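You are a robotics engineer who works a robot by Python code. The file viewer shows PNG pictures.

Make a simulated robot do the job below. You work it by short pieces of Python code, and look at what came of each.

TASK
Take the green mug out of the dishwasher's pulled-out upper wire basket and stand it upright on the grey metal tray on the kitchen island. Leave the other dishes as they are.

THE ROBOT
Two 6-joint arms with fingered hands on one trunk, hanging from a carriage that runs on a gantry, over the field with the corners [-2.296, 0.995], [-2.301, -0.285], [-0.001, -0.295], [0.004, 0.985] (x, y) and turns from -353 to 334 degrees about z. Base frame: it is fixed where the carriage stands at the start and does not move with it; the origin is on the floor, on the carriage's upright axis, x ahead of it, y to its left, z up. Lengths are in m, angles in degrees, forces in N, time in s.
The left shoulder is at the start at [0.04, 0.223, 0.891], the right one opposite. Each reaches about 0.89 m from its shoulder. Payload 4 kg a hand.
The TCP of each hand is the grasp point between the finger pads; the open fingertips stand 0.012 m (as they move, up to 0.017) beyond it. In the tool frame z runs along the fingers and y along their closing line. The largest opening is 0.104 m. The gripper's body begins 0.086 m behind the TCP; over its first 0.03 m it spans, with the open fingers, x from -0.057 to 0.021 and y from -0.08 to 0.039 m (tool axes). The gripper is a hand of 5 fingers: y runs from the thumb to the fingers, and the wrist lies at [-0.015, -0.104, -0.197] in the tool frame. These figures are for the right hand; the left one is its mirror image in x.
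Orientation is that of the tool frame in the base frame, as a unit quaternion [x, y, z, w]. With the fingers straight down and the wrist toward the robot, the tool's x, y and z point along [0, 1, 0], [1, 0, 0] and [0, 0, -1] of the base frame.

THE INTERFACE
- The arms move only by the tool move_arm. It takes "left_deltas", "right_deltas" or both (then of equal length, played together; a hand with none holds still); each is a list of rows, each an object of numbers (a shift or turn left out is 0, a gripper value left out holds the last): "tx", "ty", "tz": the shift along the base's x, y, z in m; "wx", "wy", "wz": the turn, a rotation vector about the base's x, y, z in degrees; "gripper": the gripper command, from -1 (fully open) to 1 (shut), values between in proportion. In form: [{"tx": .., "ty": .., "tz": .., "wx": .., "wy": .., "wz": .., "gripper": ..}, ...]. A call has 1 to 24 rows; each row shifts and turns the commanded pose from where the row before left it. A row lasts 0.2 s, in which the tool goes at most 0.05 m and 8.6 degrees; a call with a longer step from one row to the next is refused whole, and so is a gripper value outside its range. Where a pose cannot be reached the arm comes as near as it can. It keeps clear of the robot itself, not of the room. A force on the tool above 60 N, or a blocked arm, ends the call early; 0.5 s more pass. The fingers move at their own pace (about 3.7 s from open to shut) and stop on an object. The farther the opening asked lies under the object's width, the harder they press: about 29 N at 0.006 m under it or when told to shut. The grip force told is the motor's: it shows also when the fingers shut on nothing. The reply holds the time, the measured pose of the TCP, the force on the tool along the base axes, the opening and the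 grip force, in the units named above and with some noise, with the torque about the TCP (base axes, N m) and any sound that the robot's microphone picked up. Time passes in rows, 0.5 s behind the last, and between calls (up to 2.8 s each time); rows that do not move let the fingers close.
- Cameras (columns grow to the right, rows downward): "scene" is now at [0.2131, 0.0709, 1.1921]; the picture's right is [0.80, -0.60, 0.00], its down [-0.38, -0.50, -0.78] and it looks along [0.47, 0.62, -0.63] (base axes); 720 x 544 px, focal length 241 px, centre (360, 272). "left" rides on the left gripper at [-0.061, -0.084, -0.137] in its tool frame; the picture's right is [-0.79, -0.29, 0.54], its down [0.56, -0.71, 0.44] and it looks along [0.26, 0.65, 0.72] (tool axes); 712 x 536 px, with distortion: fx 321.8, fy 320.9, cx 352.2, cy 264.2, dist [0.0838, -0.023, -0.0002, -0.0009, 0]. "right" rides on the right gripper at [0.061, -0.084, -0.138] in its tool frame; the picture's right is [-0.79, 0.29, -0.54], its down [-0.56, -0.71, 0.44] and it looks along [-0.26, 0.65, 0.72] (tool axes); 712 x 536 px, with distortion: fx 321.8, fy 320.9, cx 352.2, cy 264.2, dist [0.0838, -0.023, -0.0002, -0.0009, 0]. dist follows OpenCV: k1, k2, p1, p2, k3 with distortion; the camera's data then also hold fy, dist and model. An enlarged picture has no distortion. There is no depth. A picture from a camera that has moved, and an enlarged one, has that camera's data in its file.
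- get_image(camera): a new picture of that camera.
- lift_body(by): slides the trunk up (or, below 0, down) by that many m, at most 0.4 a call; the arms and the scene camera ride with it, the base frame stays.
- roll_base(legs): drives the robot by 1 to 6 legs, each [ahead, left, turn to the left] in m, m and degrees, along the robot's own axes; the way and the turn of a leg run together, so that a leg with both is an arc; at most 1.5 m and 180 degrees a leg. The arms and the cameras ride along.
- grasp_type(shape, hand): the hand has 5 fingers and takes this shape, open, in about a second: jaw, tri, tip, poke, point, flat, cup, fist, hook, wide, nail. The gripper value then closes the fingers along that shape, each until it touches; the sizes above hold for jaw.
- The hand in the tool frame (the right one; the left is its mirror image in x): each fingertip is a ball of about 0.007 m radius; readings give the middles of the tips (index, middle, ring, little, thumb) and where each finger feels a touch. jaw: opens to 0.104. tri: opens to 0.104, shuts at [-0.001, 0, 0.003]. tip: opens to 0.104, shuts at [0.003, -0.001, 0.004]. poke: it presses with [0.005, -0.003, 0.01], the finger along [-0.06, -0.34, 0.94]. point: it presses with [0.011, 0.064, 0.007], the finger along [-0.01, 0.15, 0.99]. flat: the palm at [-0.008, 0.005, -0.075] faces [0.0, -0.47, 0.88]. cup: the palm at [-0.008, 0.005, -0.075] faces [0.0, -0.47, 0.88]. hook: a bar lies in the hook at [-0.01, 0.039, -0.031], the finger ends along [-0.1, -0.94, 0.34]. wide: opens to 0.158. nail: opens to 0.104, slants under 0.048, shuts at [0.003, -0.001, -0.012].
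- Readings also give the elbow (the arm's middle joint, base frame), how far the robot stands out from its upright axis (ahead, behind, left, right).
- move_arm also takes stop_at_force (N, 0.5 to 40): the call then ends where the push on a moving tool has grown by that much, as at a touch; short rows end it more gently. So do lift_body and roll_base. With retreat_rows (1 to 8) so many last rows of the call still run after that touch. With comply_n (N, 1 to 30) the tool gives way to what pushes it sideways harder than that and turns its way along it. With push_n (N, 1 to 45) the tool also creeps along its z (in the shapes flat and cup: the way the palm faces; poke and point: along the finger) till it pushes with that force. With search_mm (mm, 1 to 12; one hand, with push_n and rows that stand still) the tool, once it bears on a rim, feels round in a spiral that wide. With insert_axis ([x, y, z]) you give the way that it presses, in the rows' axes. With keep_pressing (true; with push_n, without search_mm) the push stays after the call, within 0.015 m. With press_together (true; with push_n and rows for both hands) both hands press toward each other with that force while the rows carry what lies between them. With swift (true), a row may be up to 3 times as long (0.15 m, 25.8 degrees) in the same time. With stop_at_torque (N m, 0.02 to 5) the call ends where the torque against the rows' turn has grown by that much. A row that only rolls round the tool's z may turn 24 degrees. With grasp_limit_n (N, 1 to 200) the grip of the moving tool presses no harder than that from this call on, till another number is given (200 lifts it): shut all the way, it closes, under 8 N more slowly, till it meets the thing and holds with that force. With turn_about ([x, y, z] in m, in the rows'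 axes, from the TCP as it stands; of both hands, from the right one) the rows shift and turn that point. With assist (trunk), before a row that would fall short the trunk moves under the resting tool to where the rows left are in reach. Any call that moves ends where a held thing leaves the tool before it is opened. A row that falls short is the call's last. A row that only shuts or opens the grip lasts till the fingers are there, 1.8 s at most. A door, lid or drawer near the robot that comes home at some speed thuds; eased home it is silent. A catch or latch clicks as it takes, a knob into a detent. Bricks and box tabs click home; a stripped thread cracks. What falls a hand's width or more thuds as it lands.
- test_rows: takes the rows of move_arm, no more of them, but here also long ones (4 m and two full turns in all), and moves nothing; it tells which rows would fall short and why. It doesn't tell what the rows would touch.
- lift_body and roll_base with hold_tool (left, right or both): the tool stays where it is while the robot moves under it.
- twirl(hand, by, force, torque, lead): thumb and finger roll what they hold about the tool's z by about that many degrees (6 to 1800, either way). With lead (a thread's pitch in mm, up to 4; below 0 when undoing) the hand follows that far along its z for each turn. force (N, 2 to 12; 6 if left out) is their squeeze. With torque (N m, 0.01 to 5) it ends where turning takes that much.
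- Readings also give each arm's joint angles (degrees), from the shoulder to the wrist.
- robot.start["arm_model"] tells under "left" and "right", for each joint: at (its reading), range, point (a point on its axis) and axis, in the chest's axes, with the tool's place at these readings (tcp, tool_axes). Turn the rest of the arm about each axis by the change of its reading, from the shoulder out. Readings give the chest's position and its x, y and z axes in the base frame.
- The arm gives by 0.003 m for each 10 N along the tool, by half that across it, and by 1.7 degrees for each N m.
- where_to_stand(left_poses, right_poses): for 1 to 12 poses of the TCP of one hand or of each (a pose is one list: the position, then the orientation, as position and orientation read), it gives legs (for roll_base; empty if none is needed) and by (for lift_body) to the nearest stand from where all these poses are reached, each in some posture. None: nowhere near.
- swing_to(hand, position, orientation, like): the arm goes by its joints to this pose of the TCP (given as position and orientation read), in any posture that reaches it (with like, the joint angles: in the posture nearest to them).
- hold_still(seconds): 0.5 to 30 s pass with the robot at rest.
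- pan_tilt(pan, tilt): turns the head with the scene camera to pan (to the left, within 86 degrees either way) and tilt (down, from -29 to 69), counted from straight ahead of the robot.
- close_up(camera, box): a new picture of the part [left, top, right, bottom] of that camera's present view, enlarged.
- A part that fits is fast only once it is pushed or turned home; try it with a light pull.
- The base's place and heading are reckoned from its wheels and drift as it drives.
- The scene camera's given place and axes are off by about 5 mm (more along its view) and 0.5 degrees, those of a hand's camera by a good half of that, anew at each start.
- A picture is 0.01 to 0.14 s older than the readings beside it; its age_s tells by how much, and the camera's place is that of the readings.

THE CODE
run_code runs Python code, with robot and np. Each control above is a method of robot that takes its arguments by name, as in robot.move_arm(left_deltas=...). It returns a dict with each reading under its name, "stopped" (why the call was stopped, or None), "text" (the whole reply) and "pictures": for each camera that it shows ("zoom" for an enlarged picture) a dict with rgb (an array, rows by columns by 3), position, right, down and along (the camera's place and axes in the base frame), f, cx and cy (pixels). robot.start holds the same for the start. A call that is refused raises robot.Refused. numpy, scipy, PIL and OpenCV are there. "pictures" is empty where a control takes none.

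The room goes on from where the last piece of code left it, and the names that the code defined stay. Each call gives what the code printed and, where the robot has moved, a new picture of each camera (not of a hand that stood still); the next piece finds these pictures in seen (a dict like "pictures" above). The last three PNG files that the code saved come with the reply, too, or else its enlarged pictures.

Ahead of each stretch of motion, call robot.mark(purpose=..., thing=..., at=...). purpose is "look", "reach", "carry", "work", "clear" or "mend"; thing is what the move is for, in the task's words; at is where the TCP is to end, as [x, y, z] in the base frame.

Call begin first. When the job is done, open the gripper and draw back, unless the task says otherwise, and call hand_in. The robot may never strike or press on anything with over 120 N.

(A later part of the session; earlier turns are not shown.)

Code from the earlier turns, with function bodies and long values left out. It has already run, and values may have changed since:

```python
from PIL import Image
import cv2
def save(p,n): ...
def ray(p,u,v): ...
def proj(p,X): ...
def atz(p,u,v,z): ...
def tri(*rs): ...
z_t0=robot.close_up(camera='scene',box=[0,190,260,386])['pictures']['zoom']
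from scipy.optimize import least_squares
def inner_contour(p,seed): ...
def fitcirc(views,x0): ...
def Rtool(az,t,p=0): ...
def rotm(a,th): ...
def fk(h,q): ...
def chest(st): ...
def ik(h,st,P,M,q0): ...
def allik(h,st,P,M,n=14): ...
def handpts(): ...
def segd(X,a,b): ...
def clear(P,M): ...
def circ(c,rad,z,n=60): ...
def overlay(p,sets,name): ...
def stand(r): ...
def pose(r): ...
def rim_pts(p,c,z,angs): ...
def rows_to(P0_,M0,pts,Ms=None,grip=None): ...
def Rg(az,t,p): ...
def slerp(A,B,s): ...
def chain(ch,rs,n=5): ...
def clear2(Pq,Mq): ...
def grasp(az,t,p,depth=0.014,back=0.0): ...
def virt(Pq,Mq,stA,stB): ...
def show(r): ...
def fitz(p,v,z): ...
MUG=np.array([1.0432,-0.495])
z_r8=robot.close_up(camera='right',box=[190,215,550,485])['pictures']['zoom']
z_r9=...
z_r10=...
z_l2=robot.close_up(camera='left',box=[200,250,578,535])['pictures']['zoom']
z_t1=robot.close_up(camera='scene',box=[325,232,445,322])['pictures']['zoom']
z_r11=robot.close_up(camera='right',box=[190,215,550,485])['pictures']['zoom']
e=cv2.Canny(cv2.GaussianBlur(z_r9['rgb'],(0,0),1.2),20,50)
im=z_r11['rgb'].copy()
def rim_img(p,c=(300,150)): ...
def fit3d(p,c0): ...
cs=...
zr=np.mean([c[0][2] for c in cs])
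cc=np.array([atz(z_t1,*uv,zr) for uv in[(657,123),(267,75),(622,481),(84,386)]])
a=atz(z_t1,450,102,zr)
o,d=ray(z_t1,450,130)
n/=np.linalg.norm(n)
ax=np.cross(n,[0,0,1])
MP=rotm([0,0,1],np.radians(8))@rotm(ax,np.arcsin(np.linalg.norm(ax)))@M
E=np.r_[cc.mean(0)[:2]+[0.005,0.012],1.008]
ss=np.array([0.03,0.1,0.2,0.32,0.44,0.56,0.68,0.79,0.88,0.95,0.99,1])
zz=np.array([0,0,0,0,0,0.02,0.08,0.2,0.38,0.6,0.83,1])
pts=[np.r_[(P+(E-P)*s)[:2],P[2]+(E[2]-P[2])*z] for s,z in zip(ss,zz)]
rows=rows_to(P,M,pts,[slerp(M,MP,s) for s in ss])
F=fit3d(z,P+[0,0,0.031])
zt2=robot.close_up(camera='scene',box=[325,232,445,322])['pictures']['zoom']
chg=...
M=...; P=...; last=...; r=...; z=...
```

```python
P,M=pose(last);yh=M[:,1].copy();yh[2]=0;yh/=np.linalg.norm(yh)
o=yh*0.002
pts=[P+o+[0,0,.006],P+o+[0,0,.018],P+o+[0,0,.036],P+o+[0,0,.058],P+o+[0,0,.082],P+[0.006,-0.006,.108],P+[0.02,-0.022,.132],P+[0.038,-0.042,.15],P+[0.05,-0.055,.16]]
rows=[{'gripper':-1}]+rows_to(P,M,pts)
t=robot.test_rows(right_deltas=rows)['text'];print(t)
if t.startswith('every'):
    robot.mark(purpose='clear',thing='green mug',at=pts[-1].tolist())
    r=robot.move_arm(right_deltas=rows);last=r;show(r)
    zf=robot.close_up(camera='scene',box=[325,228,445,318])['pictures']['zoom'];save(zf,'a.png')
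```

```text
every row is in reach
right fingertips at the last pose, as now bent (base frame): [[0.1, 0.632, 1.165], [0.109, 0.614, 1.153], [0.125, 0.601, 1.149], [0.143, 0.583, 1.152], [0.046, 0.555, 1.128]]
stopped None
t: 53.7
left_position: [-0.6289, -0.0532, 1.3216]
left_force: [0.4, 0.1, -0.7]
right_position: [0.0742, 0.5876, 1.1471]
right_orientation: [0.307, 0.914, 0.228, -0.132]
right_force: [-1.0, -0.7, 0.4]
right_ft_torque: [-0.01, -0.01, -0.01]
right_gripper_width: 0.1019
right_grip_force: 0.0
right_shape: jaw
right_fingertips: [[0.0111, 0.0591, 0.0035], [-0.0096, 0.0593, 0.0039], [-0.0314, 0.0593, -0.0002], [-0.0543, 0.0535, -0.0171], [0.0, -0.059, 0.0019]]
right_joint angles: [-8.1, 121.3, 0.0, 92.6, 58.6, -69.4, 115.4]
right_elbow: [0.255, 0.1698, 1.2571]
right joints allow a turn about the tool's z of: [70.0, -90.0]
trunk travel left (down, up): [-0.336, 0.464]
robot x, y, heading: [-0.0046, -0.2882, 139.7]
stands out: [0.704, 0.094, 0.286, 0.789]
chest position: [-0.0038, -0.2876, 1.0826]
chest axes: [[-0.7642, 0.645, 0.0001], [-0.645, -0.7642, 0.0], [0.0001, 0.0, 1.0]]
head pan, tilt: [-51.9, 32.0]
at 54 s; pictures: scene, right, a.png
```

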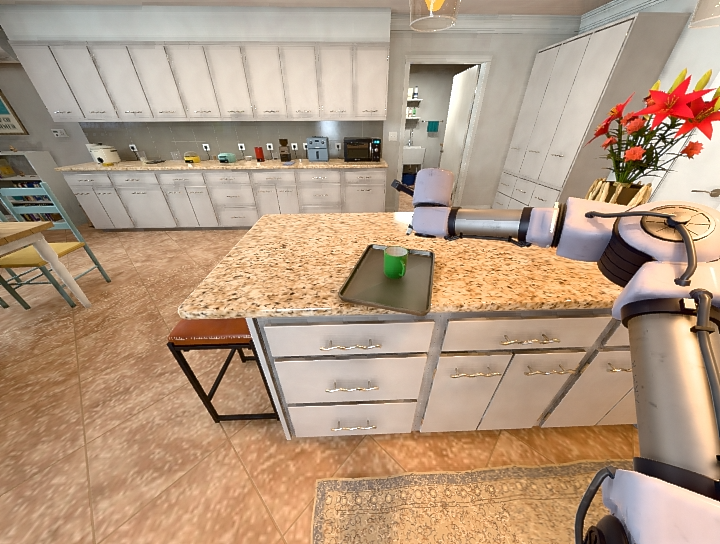

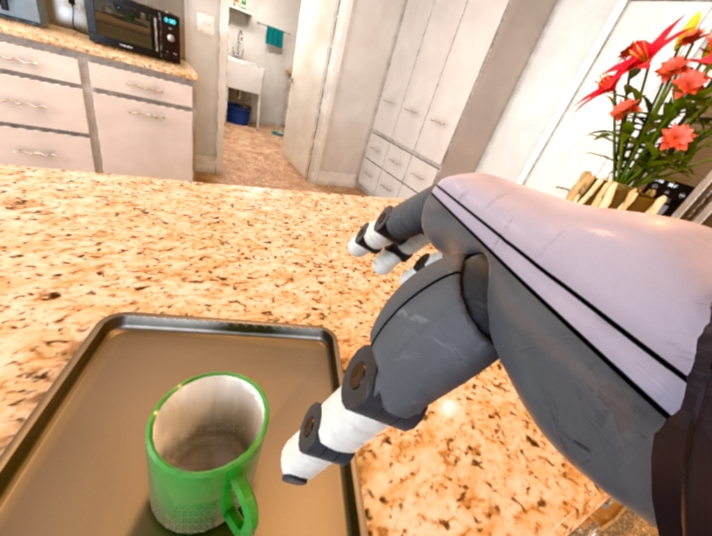

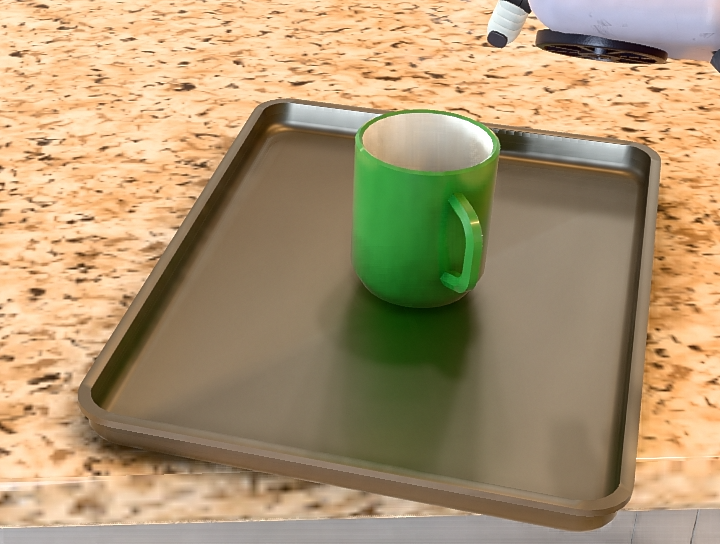

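Request:
hand_in()

```text
Handed in.
```

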